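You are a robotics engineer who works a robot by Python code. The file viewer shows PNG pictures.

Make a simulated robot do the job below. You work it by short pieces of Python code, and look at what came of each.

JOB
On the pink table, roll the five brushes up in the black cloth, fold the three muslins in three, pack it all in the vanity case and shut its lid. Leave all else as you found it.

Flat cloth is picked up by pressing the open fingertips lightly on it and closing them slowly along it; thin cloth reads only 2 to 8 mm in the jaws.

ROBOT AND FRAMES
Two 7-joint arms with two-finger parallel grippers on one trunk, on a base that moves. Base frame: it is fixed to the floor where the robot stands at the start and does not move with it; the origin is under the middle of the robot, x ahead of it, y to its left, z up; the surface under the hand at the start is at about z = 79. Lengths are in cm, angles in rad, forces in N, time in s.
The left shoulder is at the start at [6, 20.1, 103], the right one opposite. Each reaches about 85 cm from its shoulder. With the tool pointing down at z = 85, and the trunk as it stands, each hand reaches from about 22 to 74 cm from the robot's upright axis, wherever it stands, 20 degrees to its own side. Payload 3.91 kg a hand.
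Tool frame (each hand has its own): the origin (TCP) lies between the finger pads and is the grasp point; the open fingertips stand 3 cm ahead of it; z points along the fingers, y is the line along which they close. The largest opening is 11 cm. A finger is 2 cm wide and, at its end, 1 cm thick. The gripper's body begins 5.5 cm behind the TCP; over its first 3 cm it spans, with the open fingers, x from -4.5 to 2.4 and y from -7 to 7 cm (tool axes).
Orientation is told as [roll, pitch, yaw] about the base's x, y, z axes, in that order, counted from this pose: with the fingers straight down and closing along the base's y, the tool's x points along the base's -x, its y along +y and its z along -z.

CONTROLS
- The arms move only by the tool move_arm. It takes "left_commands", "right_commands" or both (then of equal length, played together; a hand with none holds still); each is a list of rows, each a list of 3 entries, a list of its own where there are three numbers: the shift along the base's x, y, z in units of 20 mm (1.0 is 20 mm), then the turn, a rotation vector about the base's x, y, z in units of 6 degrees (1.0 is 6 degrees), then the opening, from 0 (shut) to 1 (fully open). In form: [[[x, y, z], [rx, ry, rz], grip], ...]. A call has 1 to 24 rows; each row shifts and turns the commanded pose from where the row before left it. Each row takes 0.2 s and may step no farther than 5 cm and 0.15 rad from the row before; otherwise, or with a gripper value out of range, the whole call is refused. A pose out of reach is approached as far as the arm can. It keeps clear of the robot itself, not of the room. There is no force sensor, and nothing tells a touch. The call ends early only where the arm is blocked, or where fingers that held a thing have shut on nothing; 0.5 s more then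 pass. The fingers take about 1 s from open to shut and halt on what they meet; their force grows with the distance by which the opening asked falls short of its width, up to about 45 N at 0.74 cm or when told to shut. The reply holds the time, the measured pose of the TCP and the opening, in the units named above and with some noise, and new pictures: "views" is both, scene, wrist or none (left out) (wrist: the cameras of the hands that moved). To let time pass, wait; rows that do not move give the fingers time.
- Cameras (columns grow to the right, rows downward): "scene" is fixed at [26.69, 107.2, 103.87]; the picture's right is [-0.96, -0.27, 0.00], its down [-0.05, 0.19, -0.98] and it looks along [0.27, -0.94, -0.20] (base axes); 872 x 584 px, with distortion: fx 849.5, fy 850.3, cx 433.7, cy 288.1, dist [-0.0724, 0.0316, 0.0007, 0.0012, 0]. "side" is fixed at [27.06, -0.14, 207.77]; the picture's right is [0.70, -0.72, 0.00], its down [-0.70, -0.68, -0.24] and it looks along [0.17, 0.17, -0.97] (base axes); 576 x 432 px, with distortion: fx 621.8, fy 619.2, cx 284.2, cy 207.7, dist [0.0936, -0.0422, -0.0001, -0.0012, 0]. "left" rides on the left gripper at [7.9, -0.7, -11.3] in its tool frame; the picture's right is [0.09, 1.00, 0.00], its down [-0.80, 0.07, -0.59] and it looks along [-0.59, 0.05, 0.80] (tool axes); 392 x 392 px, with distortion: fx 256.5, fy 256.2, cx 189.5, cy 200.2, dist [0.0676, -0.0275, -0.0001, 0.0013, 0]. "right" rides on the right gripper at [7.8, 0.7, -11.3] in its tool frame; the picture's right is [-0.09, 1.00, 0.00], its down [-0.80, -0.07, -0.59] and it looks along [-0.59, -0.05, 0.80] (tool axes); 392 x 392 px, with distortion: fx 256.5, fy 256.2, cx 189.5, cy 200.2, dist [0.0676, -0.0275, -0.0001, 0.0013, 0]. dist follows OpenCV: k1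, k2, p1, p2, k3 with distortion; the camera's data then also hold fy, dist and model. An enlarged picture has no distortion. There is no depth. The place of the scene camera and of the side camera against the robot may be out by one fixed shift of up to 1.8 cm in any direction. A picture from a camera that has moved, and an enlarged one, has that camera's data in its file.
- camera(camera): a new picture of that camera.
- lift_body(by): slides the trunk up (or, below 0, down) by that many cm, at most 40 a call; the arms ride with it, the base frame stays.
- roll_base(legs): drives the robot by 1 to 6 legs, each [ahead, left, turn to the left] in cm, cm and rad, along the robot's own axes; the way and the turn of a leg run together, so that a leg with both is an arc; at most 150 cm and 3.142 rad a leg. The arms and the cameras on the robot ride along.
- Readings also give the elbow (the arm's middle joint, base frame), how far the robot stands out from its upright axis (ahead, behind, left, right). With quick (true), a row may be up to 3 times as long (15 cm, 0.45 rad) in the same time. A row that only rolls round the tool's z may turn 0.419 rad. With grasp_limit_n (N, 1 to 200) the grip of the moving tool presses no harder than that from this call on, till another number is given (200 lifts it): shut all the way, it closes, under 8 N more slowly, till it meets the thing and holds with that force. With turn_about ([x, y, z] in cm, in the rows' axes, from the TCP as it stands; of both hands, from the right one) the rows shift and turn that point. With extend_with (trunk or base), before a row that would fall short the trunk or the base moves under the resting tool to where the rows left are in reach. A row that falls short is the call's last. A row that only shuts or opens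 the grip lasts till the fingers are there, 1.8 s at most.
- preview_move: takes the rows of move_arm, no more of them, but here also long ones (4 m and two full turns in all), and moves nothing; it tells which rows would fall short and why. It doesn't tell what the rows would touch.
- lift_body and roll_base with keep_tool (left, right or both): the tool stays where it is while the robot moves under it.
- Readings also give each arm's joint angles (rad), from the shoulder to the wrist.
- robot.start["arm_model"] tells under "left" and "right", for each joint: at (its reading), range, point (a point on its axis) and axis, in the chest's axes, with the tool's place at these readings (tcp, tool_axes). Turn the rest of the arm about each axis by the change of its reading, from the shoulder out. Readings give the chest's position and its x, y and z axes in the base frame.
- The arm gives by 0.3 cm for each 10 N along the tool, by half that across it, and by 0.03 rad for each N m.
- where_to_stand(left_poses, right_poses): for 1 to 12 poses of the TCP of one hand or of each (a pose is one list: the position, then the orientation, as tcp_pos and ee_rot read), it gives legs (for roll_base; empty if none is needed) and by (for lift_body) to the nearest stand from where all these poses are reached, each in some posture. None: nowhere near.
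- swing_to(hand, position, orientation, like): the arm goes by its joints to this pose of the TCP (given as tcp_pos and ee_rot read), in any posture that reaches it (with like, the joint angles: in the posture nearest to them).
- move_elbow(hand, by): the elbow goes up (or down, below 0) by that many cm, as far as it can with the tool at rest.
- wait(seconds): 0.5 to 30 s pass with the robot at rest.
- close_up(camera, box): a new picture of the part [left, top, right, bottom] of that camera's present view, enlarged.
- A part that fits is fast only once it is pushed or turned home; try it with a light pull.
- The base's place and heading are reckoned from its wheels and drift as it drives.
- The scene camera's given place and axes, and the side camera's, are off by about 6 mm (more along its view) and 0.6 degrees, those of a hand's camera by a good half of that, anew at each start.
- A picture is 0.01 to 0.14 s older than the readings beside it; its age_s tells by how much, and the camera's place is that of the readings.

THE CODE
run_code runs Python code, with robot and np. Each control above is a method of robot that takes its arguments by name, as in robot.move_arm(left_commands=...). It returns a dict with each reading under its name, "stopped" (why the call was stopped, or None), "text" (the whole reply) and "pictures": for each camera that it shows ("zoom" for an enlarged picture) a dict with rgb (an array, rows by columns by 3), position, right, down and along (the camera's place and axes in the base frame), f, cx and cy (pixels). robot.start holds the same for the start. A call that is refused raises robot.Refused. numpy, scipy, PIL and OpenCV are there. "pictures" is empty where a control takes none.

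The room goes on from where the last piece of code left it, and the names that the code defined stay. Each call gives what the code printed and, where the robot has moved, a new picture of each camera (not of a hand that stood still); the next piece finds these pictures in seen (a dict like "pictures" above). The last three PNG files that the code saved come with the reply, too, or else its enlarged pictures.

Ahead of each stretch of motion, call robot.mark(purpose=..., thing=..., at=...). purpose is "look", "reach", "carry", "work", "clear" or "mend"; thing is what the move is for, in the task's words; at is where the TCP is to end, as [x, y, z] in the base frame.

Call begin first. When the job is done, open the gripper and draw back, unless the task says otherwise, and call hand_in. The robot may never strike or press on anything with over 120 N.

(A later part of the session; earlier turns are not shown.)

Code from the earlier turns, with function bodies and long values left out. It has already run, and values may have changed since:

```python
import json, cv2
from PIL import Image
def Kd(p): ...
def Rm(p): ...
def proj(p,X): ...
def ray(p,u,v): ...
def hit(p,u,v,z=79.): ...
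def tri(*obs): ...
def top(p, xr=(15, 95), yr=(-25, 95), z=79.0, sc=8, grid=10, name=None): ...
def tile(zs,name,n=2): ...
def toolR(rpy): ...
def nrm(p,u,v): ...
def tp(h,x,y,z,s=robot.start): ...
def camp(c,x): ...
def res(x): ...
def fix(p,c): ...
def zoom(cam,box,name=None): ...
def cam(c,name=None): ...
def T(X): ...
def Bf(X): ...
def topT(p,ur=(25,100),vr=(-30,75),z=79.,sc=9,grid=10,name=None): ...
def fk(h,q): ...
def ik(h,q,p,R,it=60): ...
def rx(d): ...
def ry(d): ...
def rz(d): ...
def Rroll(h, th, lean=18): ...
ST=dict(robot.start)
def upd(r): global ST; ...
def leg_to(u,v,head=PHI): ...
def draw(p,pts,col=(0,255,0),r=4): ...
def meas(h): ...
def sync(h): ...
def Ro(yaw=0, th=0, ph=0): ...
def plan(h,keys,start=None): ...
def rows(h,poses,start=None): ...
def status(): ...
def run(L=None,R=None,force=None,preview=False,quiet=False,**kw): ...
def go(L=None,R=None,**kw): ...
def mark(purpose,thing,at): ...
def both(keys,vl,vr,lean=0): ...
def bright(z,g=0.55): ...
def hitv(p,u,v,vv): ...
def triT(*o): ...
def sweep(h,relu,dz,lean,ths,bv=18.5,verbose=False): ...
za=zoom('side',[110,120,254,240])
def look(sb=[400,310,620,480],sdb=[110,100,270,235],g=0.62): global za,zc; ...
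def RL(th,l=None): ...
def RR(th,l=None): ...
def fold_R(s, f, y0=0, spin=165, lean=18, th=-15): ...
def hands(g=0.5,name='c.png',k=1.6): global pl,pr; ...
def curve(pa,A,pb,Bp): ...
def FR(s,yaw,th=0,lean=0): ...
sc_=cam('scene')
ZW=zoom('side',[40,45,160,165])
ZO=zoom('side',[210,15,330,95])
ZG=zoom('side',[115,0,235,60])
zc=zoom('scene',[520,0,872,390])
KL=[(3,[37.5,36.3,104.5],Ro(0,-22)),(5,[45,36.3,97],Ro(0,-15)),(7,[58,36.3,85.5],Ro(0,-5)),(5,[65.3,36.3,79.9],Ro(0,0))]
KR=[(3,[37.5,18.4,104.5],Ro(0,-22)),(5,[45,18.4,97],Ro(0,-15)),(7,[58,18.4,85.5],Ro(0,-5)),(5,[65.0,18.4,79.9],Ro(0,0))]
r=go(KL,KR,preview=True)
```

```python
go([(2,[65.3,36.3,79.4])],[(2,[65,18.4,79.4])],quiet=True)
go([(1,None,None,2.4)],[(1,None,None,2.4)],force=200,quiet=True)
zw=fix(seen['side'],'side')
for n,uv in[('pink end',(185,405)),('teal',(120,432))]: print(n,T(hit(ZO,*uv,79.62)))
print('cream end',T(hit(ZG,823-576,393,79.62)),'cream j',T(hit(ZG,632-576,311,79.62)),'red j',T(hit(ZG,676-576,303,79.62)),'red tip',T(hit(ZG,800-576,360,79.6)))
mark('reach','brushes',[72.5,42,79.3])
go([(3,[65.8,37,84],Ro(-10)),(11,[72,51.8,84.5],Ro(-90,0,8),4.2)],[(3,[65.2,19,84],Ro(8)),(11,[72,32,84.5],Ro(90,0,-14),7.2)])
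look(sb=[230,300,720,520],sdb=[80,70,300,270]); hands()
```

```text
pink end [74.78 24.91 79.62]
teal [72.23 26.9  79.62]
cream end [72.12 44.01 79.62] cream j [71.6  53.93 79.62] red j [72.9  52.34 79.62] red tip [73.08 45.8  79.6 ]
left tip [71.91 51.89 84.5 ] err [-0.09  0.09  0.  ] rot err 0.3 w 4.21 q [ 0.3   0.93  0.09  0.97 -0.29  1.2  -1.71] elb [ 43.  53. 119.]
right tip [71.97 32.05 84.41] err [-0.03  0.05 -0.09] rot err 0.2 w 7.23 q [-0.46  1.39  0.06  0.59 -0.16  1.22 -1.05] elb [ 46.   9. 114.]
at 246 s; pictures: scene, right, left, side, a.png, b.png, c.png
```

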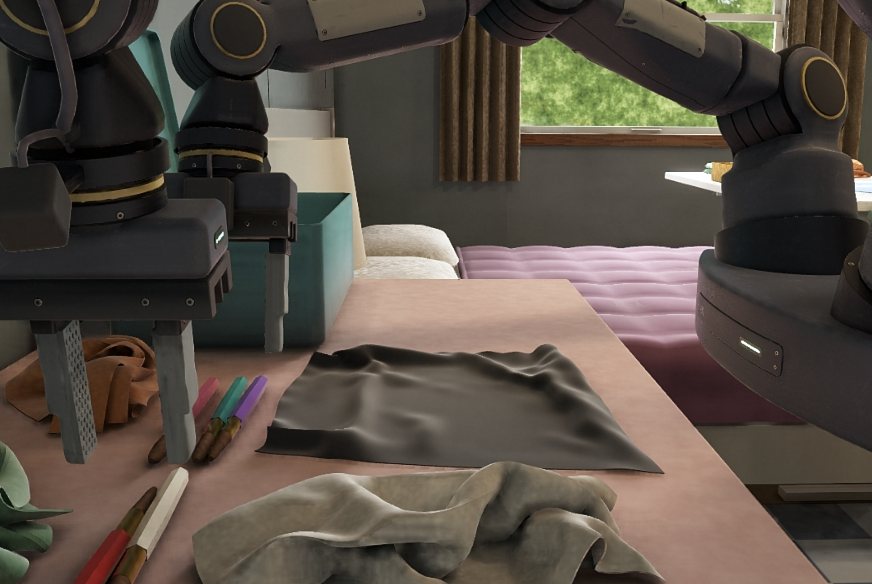

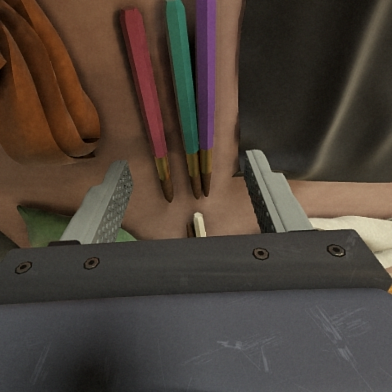

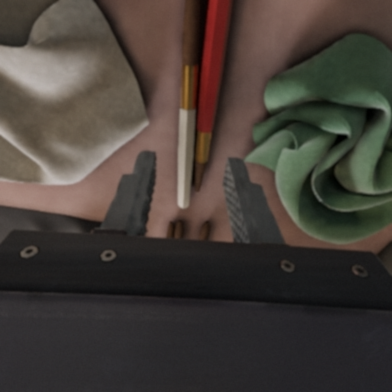

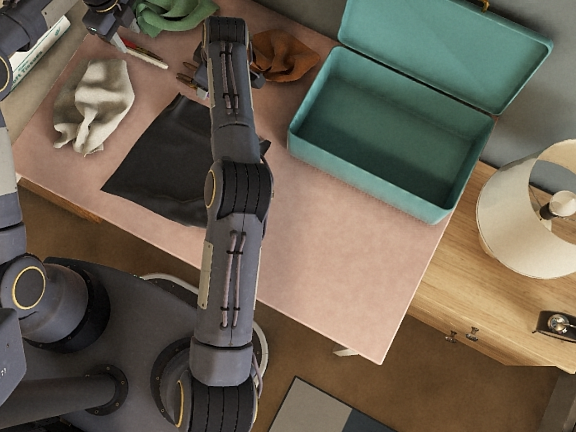

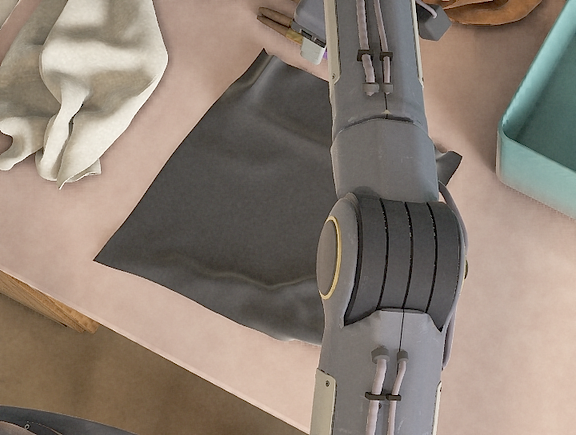

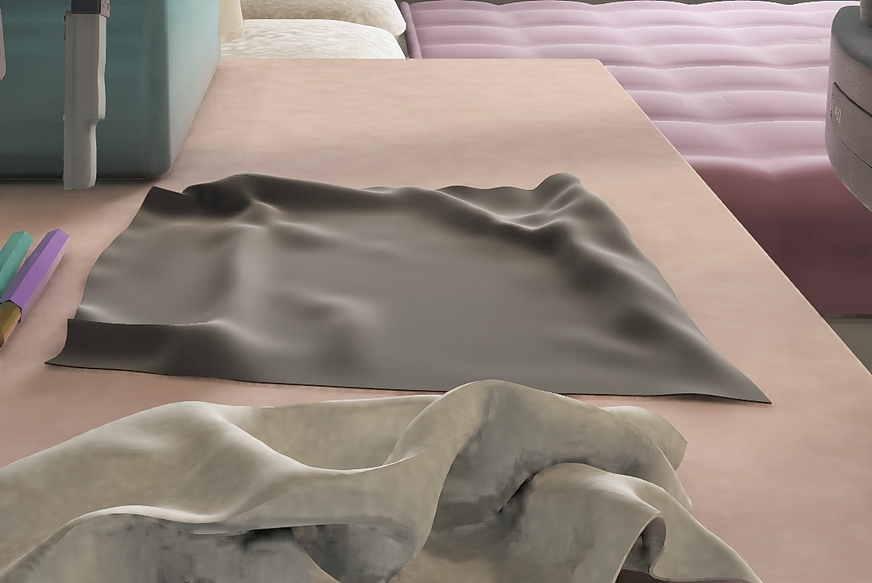

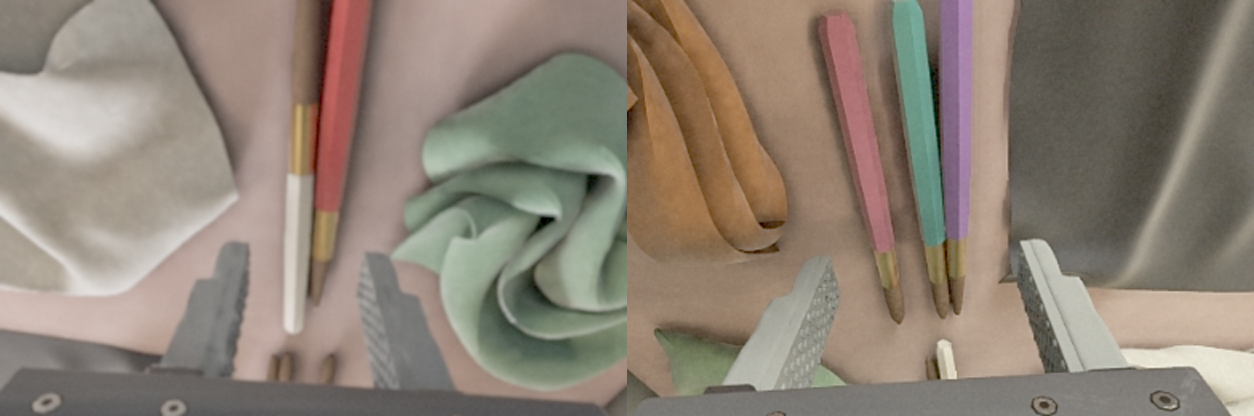

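```python
go([(4,[72.33,53.1,79.3],Ro(-88,0,4),3.8)],[(4,[72.55,33.0,79.45],Ro(90,0,-12),6.6)],quiet=True)
go([(1,None,None,0)],[(1,None,None,3.3)],force=7)
look(sb=[230,300,720,520],sdb=[80,70,300,270]); hands()
for uv in[(94,260),(150,280),(200,305),(260,330),(310,343),(160,180),(220,105),(263,48),(462,155)]: print(uv,T(hit(za,*uv,79.15)))
```

```text
left tip [72.3  53.27 79.27] err [-0.03  0.17 -0.03] rot err 0.2 w 2.42 q [ 0.3   1.02  0.04  0.96 -0.35  1.11 -1.67] elb [ 44.  52. 117.]
right tip [72.46 33.02 79.42] err [-0.09  0.02 -0.03] rot err 0.1 w 3.78 q [-0.46  1.53  0.04  0.45 -0.18  1.23 -1.05] elb [ 47.  11. 109.]
(94, 260) [41.1  42.24 79.15]
(150, 280) [41.91 36.33 79.15]
(200, 305) [42.01 30.73 79.15]
(260, 330) [42.55 24.33 79.15]
(310, 343) [43.68 19.42 79.15]
(160, 180) [51.19 40.8  79.15]
(220, 105) [60.86 39.58 79.15]
(263, 48) [68.27 38.86 79.15]
(462, 155) [67.48 15.46 79.15]
at 254 s; pictures: scene, right, left, side, a.png, b.png, c.png
```

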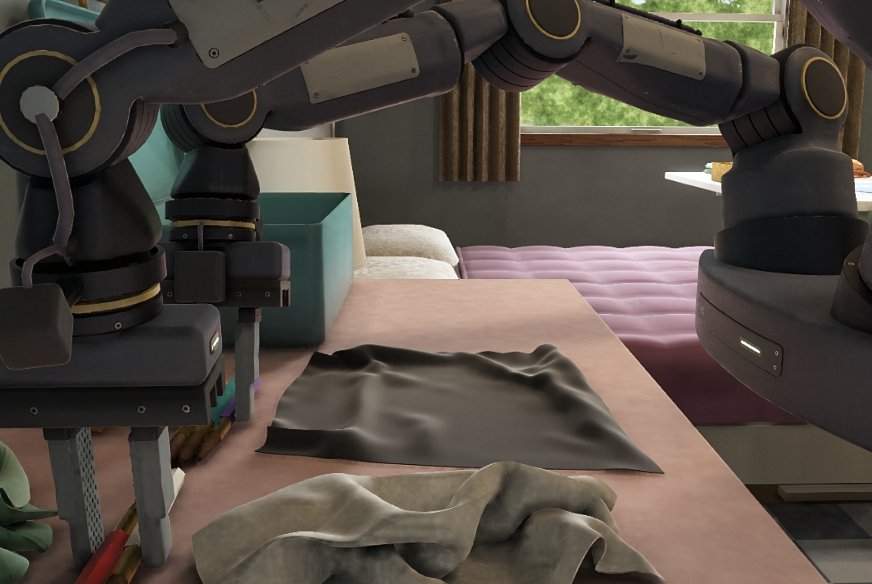

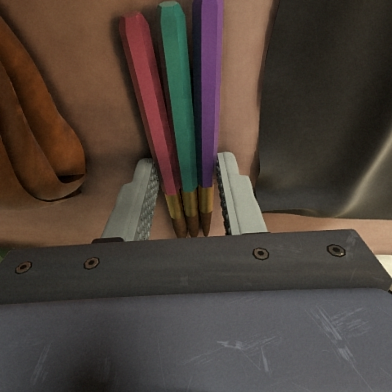

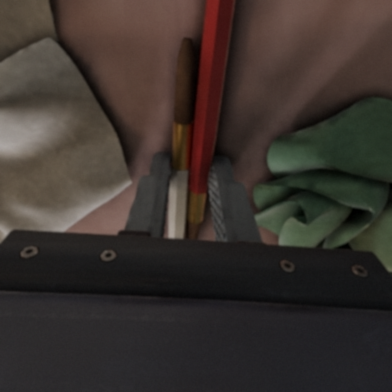

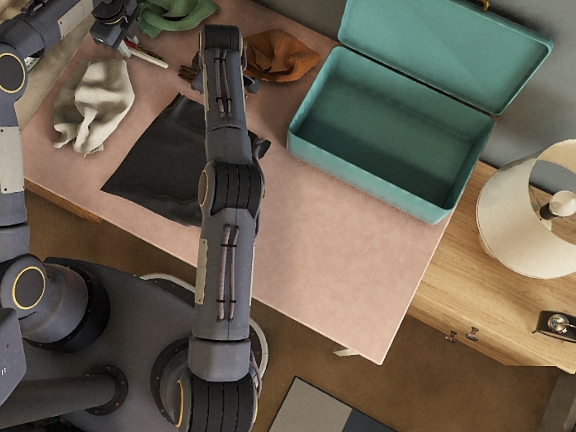

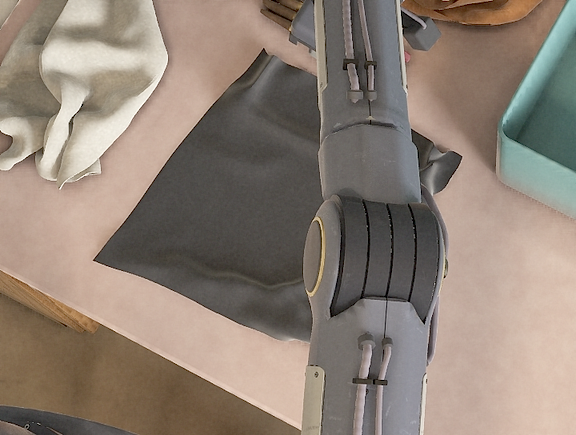

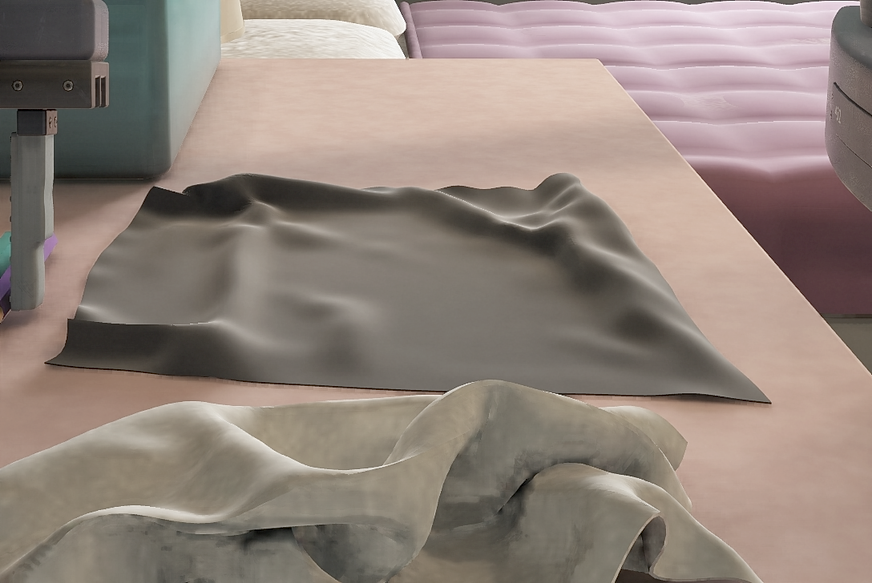

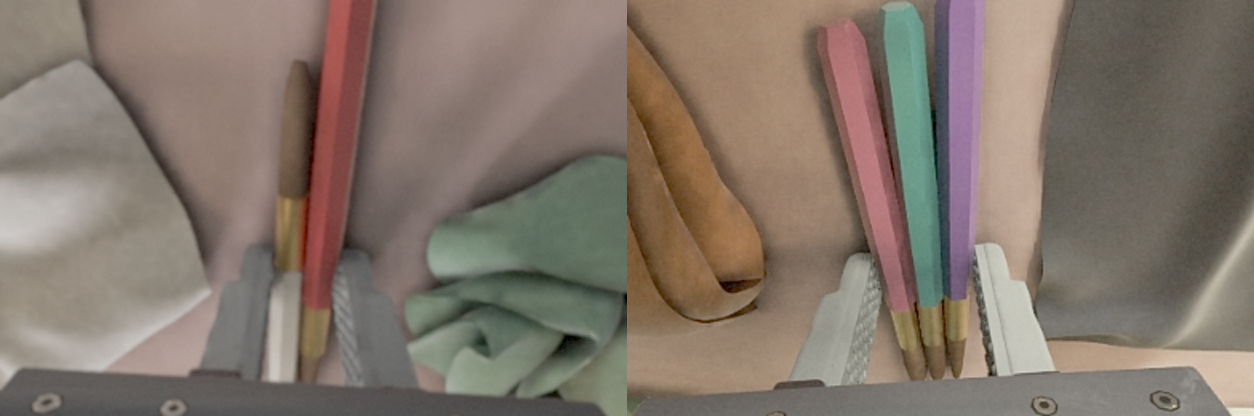

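```python
mark('carry','brushes',[52.5,27.5,79.7])
go([(4,[72,53,86]),(9,[62,48,87.5],Ro(-90,0,4))],[(3,[71.3,32.6,83.5]),(7,[53.5,27.7,83.5],Ro(90,0,-10)),(3,[52.6,27.4,79.75])],force=10)
go(None,[(1,None,None,4.6)],quiet=True)
zc0=zoom('scene',[380,310,620,480]); Image.fromarray(bright(zc0,0.7)).save('c.png')
go([(4,[58,44,87]),(7,[48.3,29,83.3],Ro(-89,0,4)),(3,[47.9,27.5,79.85])],[(3,[52.4,26.8,83.5]),(11,[45,12,85],Ro(150,0,0),5)])
look(sb=[380,310,680,490],sdb=[80,70,300,270])
```

```text
left tip [61.91 48.14 87.47] err [-0.09  0.14 -0.03] rot err 0.3 w 2.42 q [ 0.22  0.61  0.05  1.52 -0.37  0.99 -1.54] elb [ 36.  52. 128.]
right tip [52.46 27.34 79.74] err [-0.14 -0.06 -0.01] rot err 0.2 w 3.27 q [-0.62  0.99 -0.04  1.67 -0.2   0.59 -0.81] elb [ 40.   7. 126.]
left tip [47.85 27.58 79.85] err [-0.05  0.08 -0.  ] rot err 0.1 w 2.42 q [-0.3   0.68 -0.05  2.11 -0.54  0.48 -0.79] elb [ 37.  41. 130.]
right tip [44.96 12.   85.01] err [-0.04  0.    0.01] rot err 0.1 w 4.87 q [-0.43  0.59  0.08  2.11 -0.57  0.7  -1.64] elb [ 33.  -5. 132.]
at 264 s; pictures: scene, right, left, side, c.png, a.png, b.png
```

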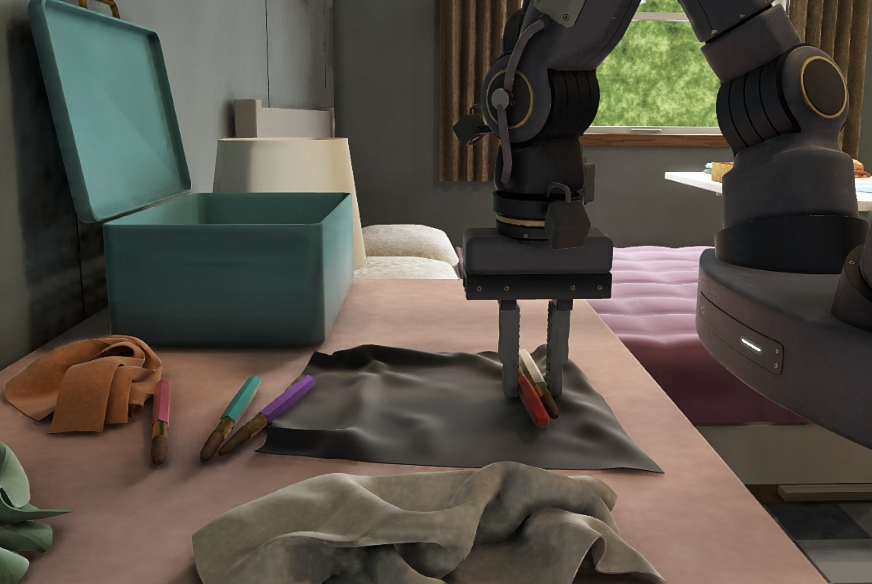

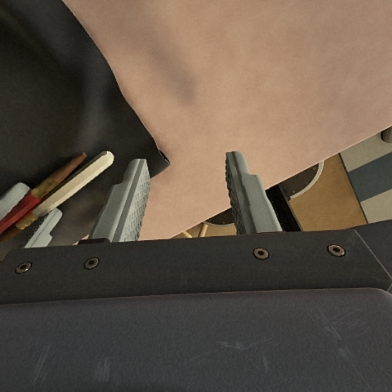

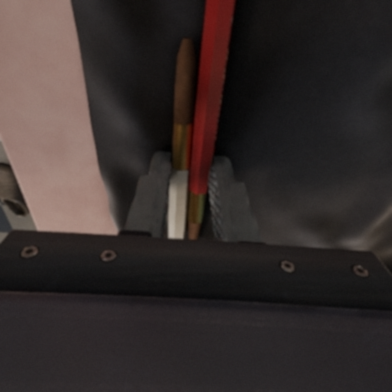

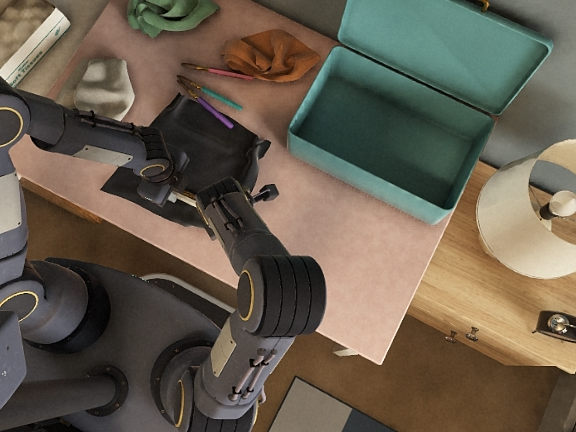

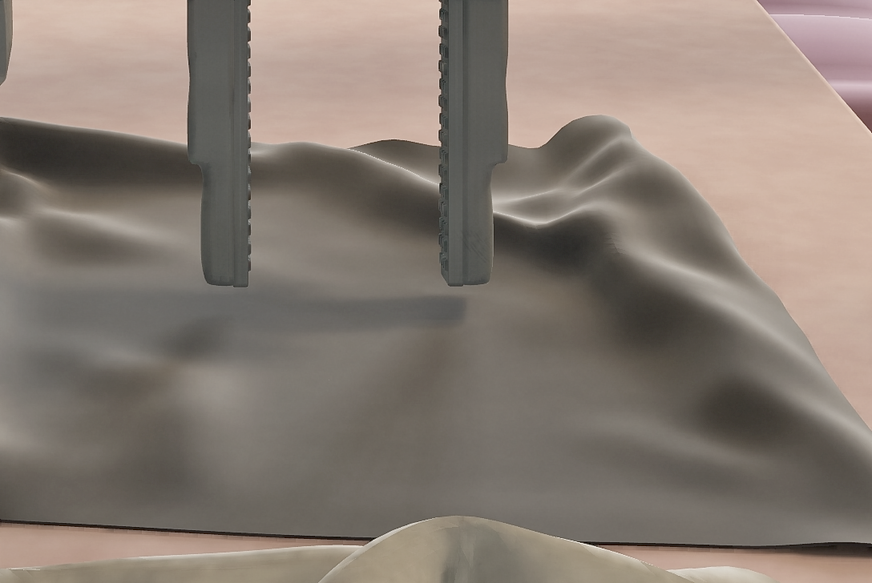

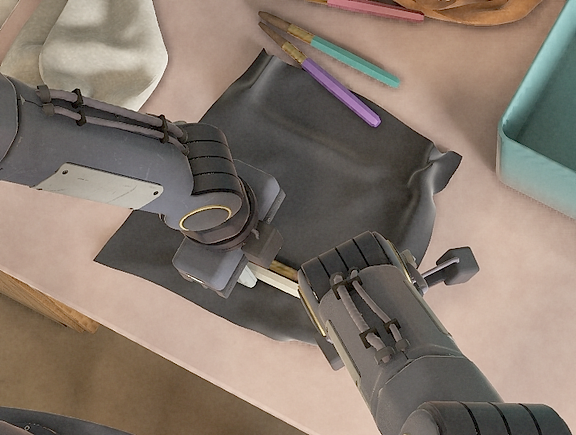

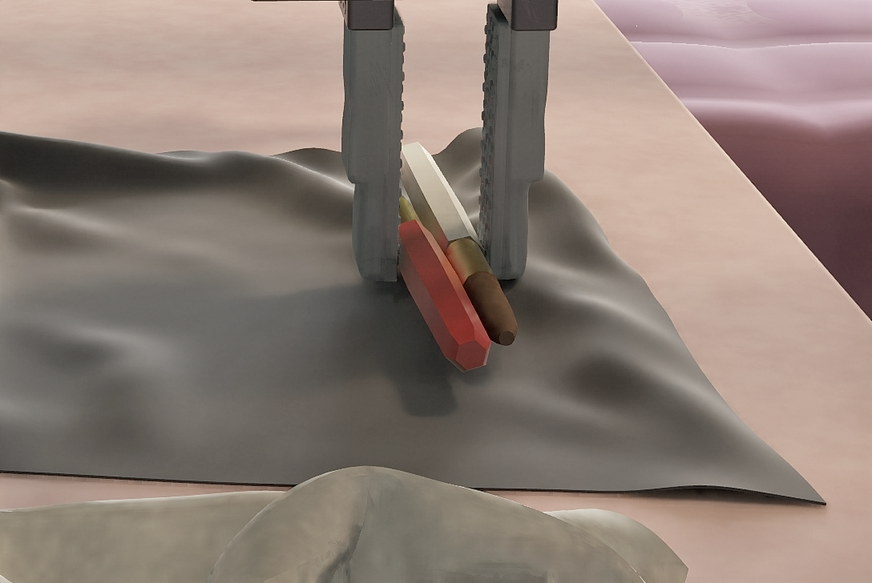

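```python
status()
look()
```

```text
left tip [47.85 27.58 79.85] err [-0.05  0.08 -0.  ] rot err 0.1 w 2.42 q [-0.3   0.68 -0.05  2.11 -0.54  0.48 -0.79] elb [ 37.  41. 130.]
right tip [44.96 12.   85.01] err [-0.04  0.    0.01] rot err 0.1 w 4.87 q [-0.43  0.59  0.08  2.11 -0.57  0.7  -1.64] elb [ 33.  -5. 132.]
at 267 s; pictures: a.png, b.png
```

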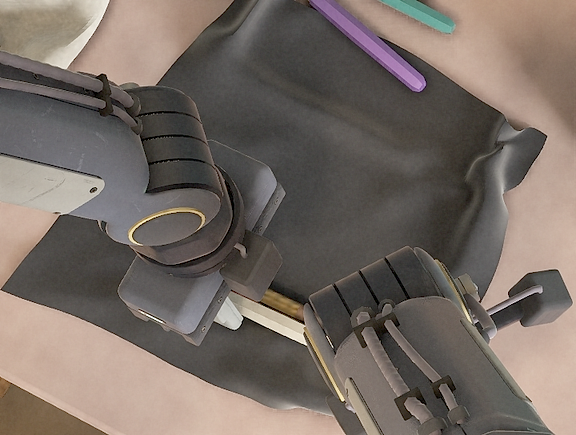

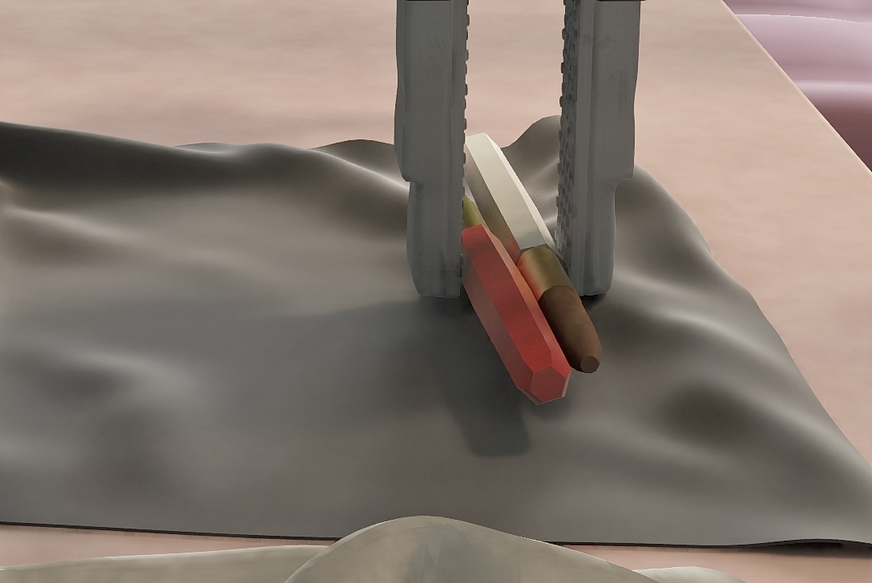

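```python
sd=cam('side'); sc_=cam('scene')
topT(sd,(30,100),(-30,70),79.5,9,10,'a.png')
z1=zoom('side',[150,50,270,140]); Image.fromarray(bright(z1,0.7)).save('b.png')
z2=zoom('scene',[270,320,470,460]); Image.fromarray(bright(z2,0.7)).save('c.png')
```

```text
at 270 s; pictures: a.png, b.png, c.png
```

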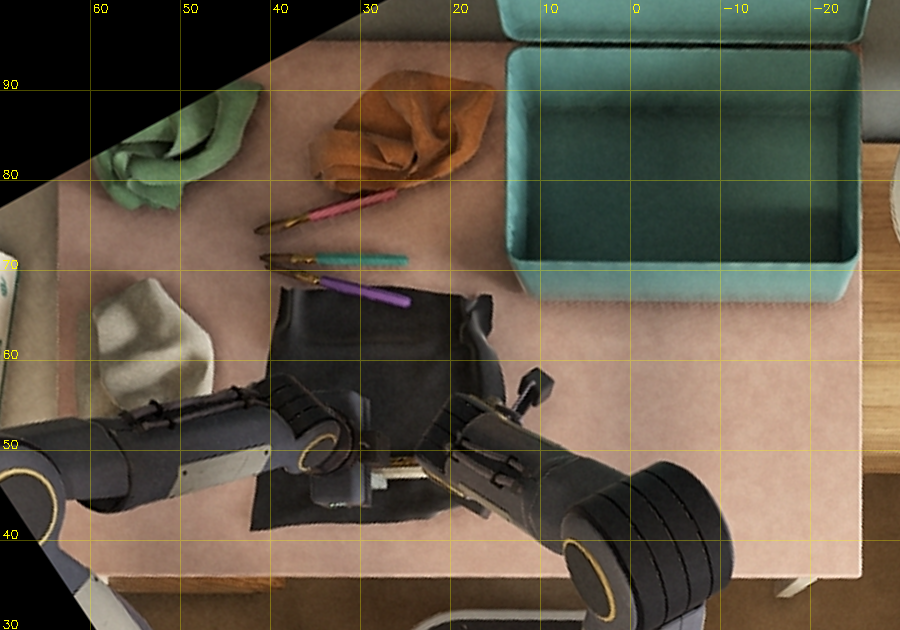

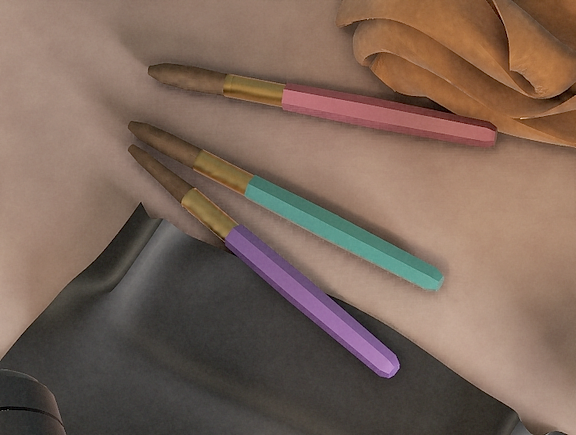

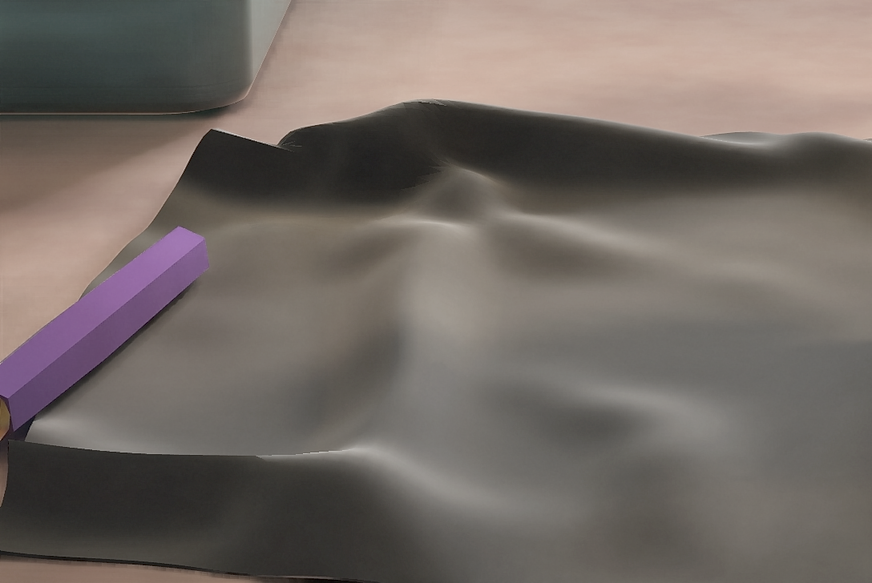

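```python
for n,a,b in [('pink',(148,70),(497,134)),('teal',(129,125),(443,283)),('purple',(129,147),(395,371))]:
    A=T(hit(z1,*a,79.6));B=T(hit(z1,*b,79.7)); print(n,A,B,(A+B)/2,np.linalg.norm(A-B),np.degrees(np.arctan2((A-B)[0],(A-B)[1])))
for p in [(400,95),(370,72),(352,50),(440,112),(335,22),(143,203),(163,219)]: print(p,T(hit(z1,*p,79.6)))
z3=zoom('scene',[170,330,330,440]); Image.fromarray(bright(z3,0.7)).save('a.png')
print(ST.keys())
```

```text
pink [74.12 41.68 79.6 ] [78.76 25.79 79.7 ] [76.44 33.73 79.65] 16.55181653254795 -16.271589782497504
teal [71.3  41.06 79.6 ] [71.11 24.45 79.7 ] [71.2  32.76 79.65] 16.606402363911968 0.6484719169799521
purple [70.34 40.5  79.6 ] [66.35 24.33 79.7 ] [68.34 32.42 79.65] 16.662715890664384 13.851915074615933
(400, 95) [78.44 30.72 79.6 ]
(370, 72) [78.82 32.52 79.6 ]
(352, 50) [79.41 33.8  79.6 ]
(440, 112) [78.55 28.67 79.6 ]
(335, 22) [80.29 35.19 79.6 ]
(143, 203) [68.22 38.54 79.6 ]
(163, 219) [67.95 37.33 79.6 ]
dict_keys(['stopped', 'text', 'clock', 'left_tcp_pos', 'left_ee_rot', 'left_width', 'left_joint angles', 'left_elbow', 'right_tcp_pos', 'right_ee_rot', 'right_width', 'right_joint angles', 'right_elbow', 'trunk travel left (down, up)', 'robot x, y, heading', 'stands out', 'chest position', 'chest axes', 'pictures', 'arm_model', "left joints allow a turn about the tool's z of", "right joints allow a turn about the tool's z of", 'left hand out of reach, approached as far as the arm can', 'right hand out of reach, approached as far as the arm can', 'stopped in row 4 (right hand)'])
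at 272 s; pictures: a.png
```

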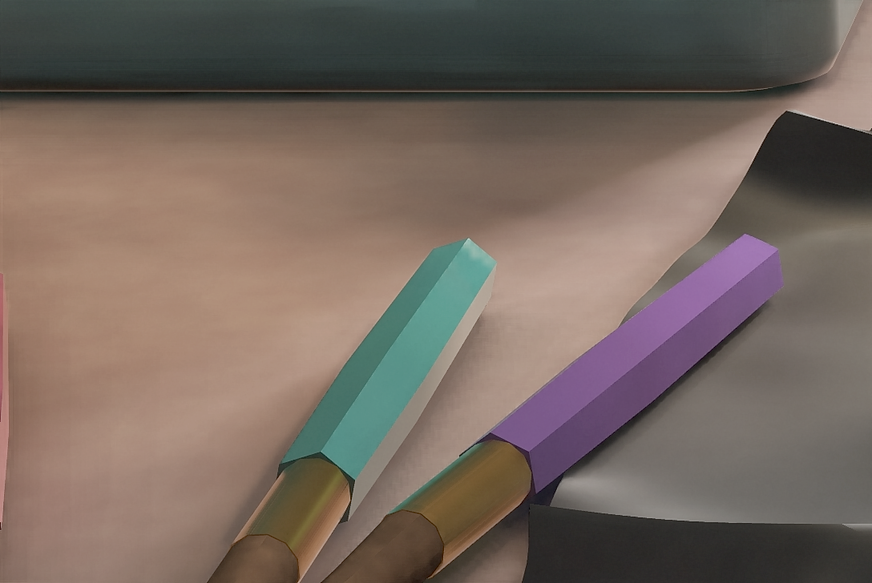

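```python
mark('clear','red and cream brushes',[47.9,27.5,83])
go([(2,[47.9,27.5,79.7],Ro(-89,0,2),None),(1,None,None,3.1)],force=200,quiet=True)
mark('reach','purple brush',[67.75,30,79.5])
go([(3,[48.3,27.5,83],Ro(-90),3.1),(7,[65.5,29.7,84],Ro(-102),2.5),(3,[67.75,30,81.6],Ro(-104),2.5)])
look(sb=[200,300,600,480],sdb=[110,60,290,235]); hands()
```

```text
left tip [67.68 30.08 81.57] err [-0.07  0.08 -0.03] rot err 0.1 w 2.5 q [-0.11  0.96  0.08  1.32 -0.5   0.98 -1.34] elb [ 44.  42. 122.]
right tip [44.93 12.   85.  ] err [-0.07  0.    0.  ] rot err 0.1 w 4.87 q [-0.43  0.59  0.08  2.12 -0.57  0.69 -1.63] elb [ 33.  -5. 132.]
at 276 s; pictures: scene, left, side, a.png, b.png, c.png
```

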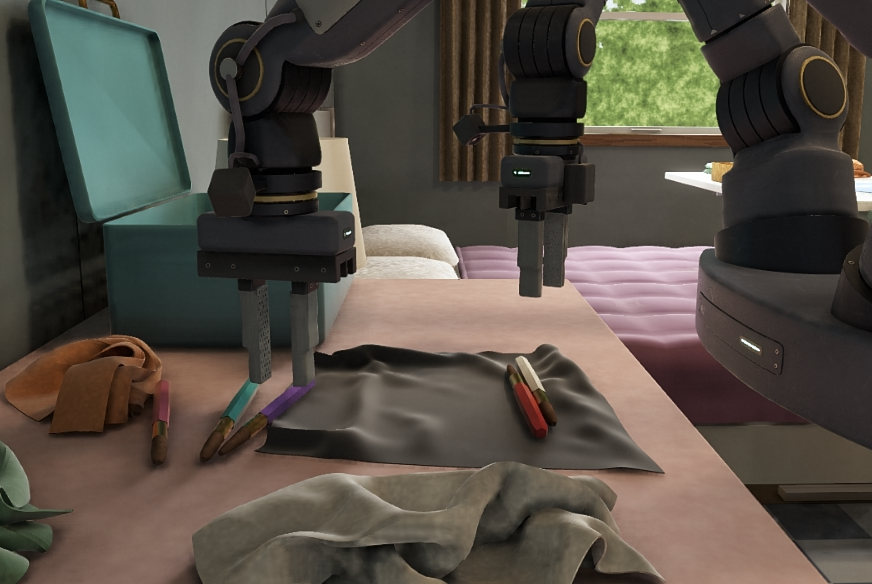

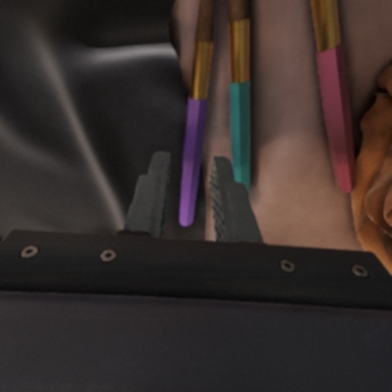

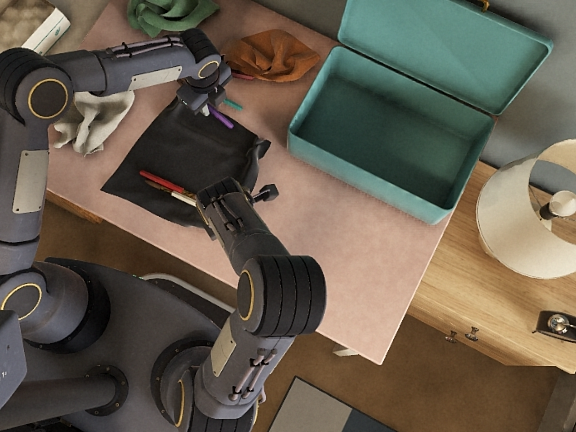

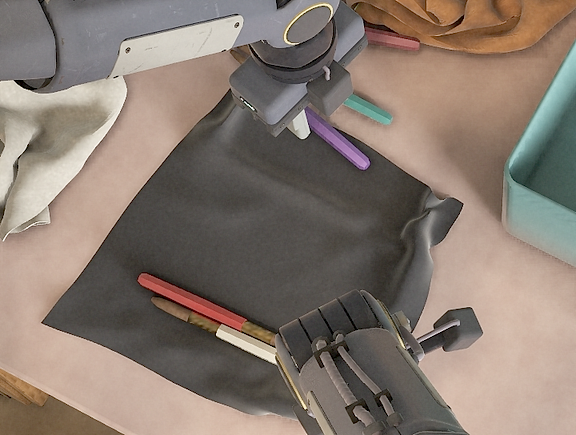

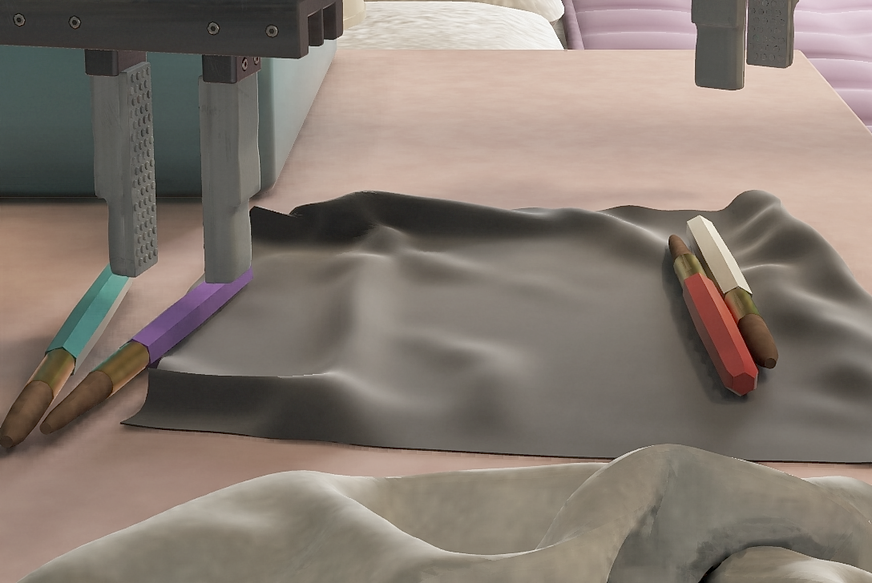

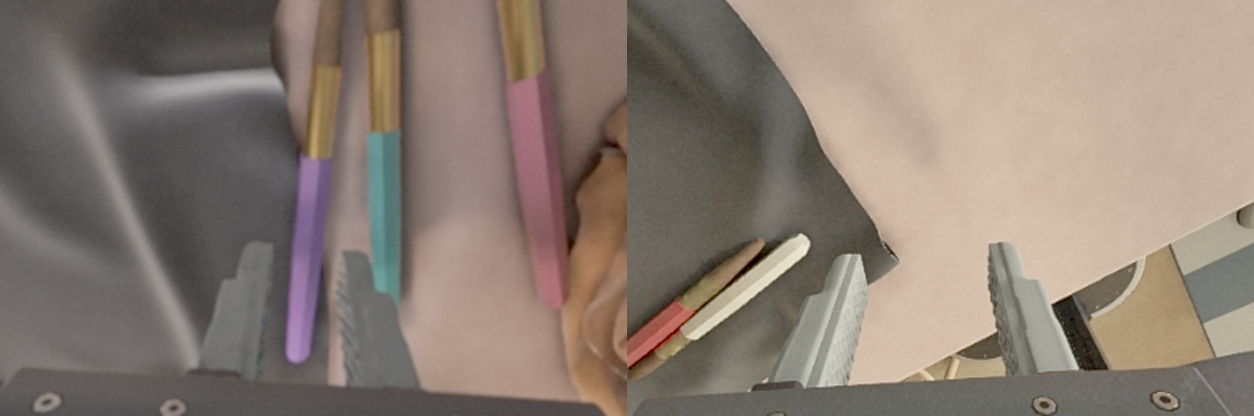

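```python
for p in [(139,277),(245,324),(152,300),(275,355)]: print(p,T(hit(za,*p,79.9)))
go([(3,[67.72,30,79.5],None,None)],force=200,quiet=True)
go([(1,None,None,0)],force=9)
assert 0.9<ST['left_width']<1.4
mark('carry','purple brush',[51.1,25.1,79.6])
go([(3,[67.3,29.9,82.3],Ro(-103),None),(7,[52.5,25.4,82.6],Ro(-91),None),(3,[51.15,25.1,80.3],Ro(-90),None)])
look(sb=[400,310,620,480],sdb=[110,60,290,235])
```

```text
(139, 277) [48.29 36.72 79.9 ]
(245, 324) [48.88 26.59 79.9 ]
(152, 300) [47.04 34.68 79.9 ]
(275, 355) [47.69 22.98 79.9 ]
left tip [67.61 30.11 79.49] err [-0.11  0.11 -0.01] rot err 0.2 w 1.27 q [-0.1   1.    0.07  1.32 -0.51  0.94 -1.34] elb [ 45.  42. 121.]
right tip [44.94 12.01 84.99] err [-0.06  0.01 -0.01] rot err 0.1 w 4.87 q [-0.43  0.59  0.08  2.12 -0.57  0.69 -1.64] elb [ 33.  -5. 132.]
left tip [51.04 25.27 80.24] err [-0.11  0.17 -0.06] rot err 0.1 w 1.27 q [-0.38  0.76 -0.04  1.95 -0.54  0.62 -0.74] elb [ 38.  38. 129.]
right tip [44.94 12.   84.99] err [-0.06  0.   -0.01] rot err 0.1 w 4.87 q [-0.43  0.59  0.08  2.12 -0.57  0.7  -1.64] elb [ 33.  -5. 132.]
at 282 s; pictures: scene, left, side, a.png, b.png
```

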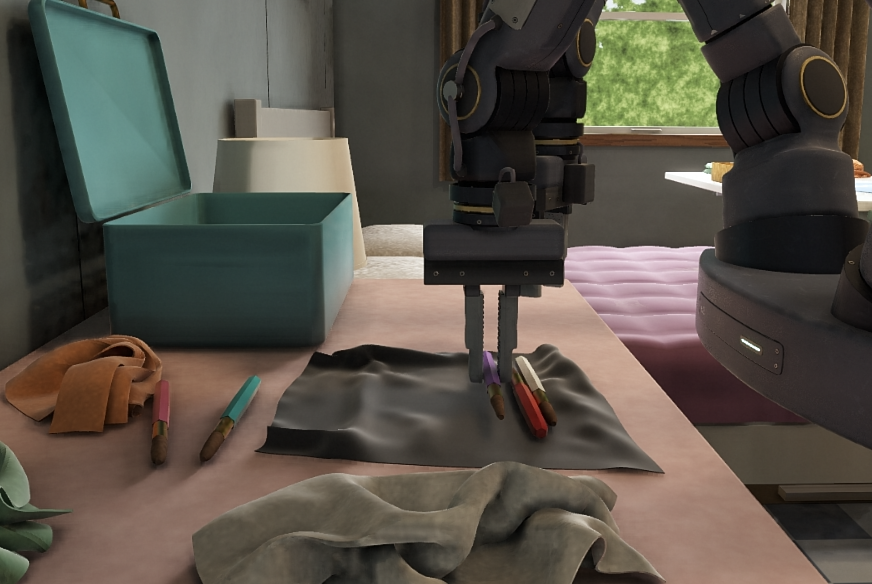

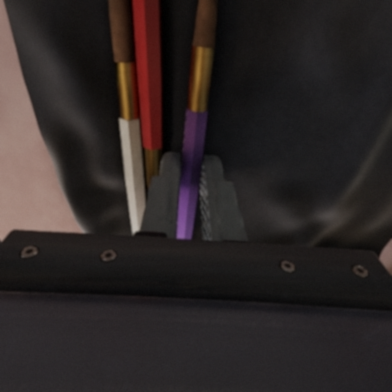

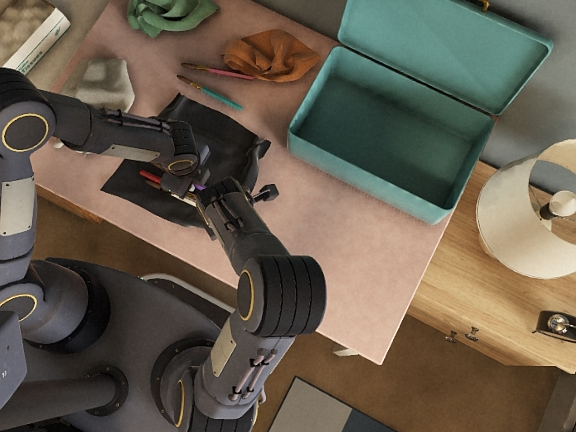

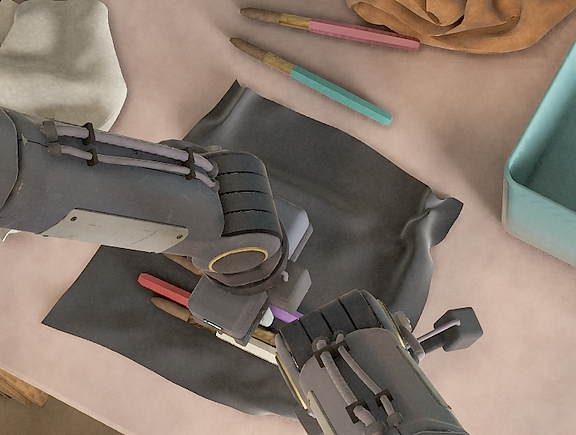

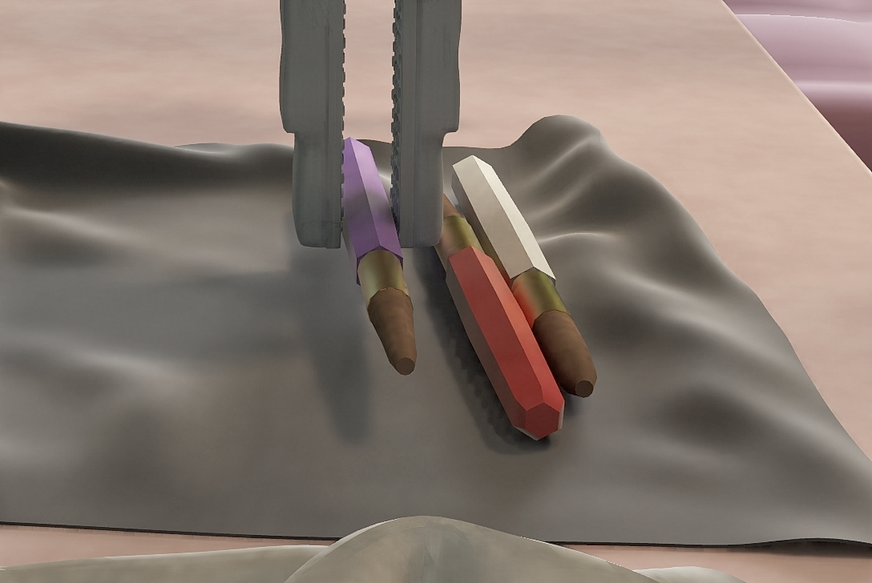

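```python
go([(2,[51.2,25.0,79.65],Ro(-88.5),None),(1,None,None,1.9)],force=200,quiet=True)
mark('reach','teal and pink brushes',[73.95,33.1,79.3])
go([(3,[51.5,25.1,82.6],None,1.9),(8,[71.8,32.4,84],Ro(-81),8.2),(3,[74.0,33.05,81.6],Ro(-80),8.2)])
look(sb=[120,320,400,480],sdb=[110,60,290,235]); hands()
```

```text
left tip [73.9  33.26 81.61] err [-0.1   0.21  0.01] rot err 0.3 w 8.21 q [-0.08  1.09  0.02  1.   -0.4   1.11 -1.11] elb [ 47.  41. 118.]
right tip [44.93 12.01 85.  ] err [-0.07  0.01  0.  ] rot err 0.1 w 4.87 q [-0.43  0.59  0.08  2.12 -0.57  0.69 -1.63] elb [ 33.  -5. 132.]
at 287 s; pictures: scene, left, side, a.png, b.png, c.png
```

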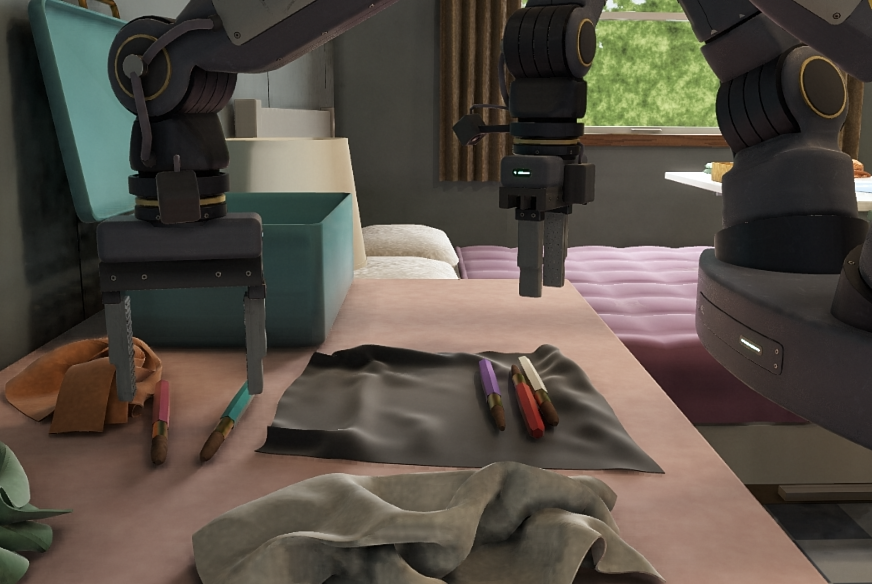

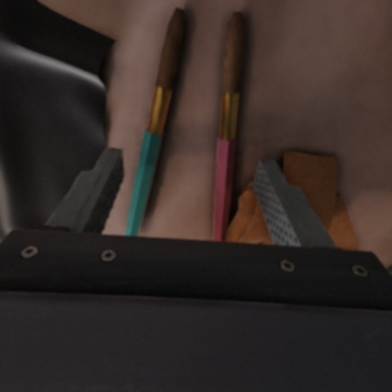

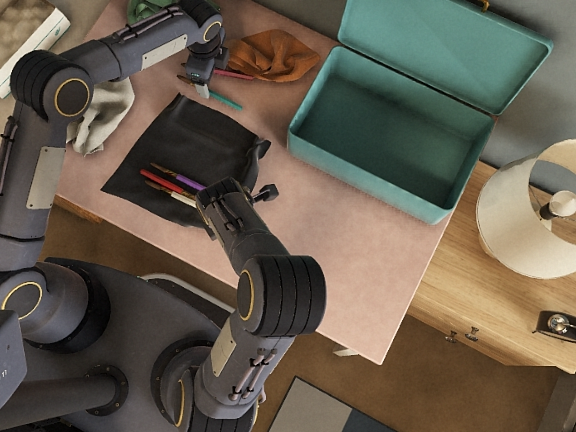

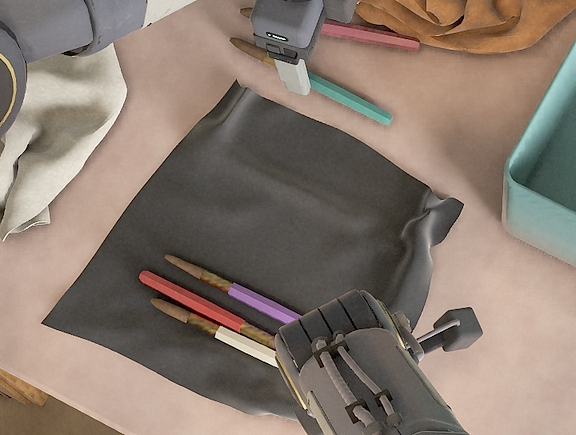

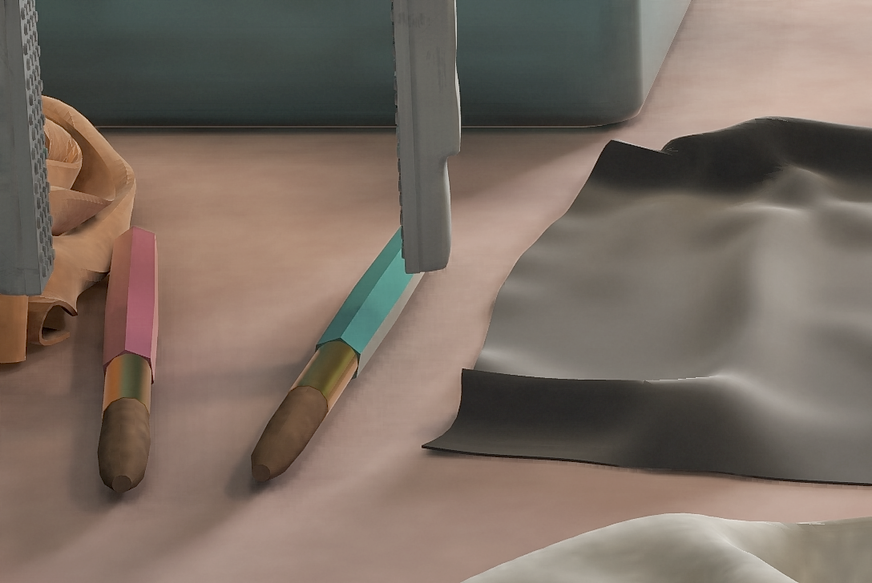

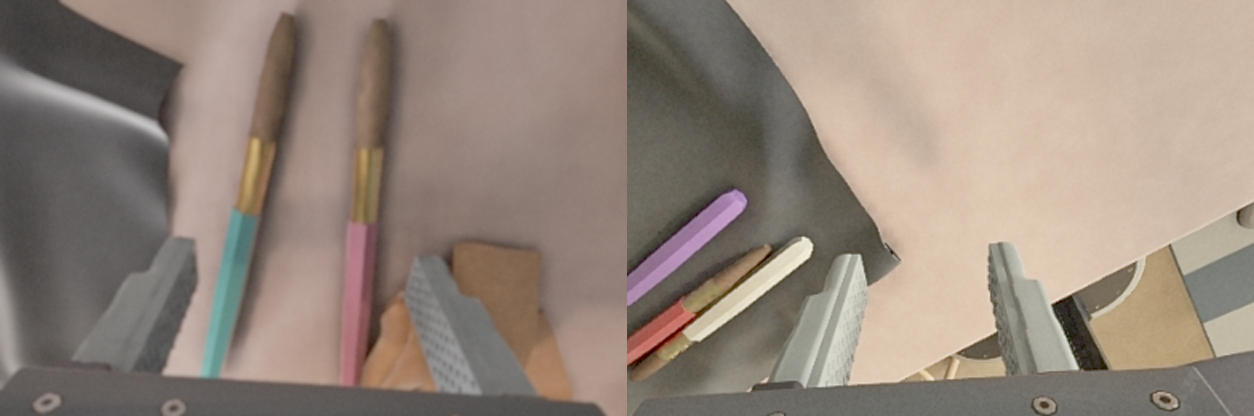

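```python
def foot(tip,R,w):
    out=[]
    for sy in(-1,1):
        out.append([np.array(tip)+R[:,0]*a+R[:,1]*sy*(w/2+b) for a,b in((-1,0),(1,0),(1,1),(-1,1))])
    return np.array(out)
def drawfoot(p,tips,g=0.6,im=None):
    im=bright(p,g).copy() if im is None else im
    for tip,R,w in tips:
        for f in foot(tip,R,w):
            uv=proj(p,[Bf(x) for x in f])
            if abs(uv).max()<5000: cv2.polylines(im,[(uv*16).astype(np.int32)],True,(0,255,0),1,cv2.LINE_AA,4)
    return im
zl=zoom('left',[80,80,330,250])
tp=[([73.8,33.3,79.3],Ro(-80),8.1)]
tile([drawfoot(zl,tp),drawfoot(zc,tp)],'a.png')
```

```text
at 287 s; pictures: a.png
```

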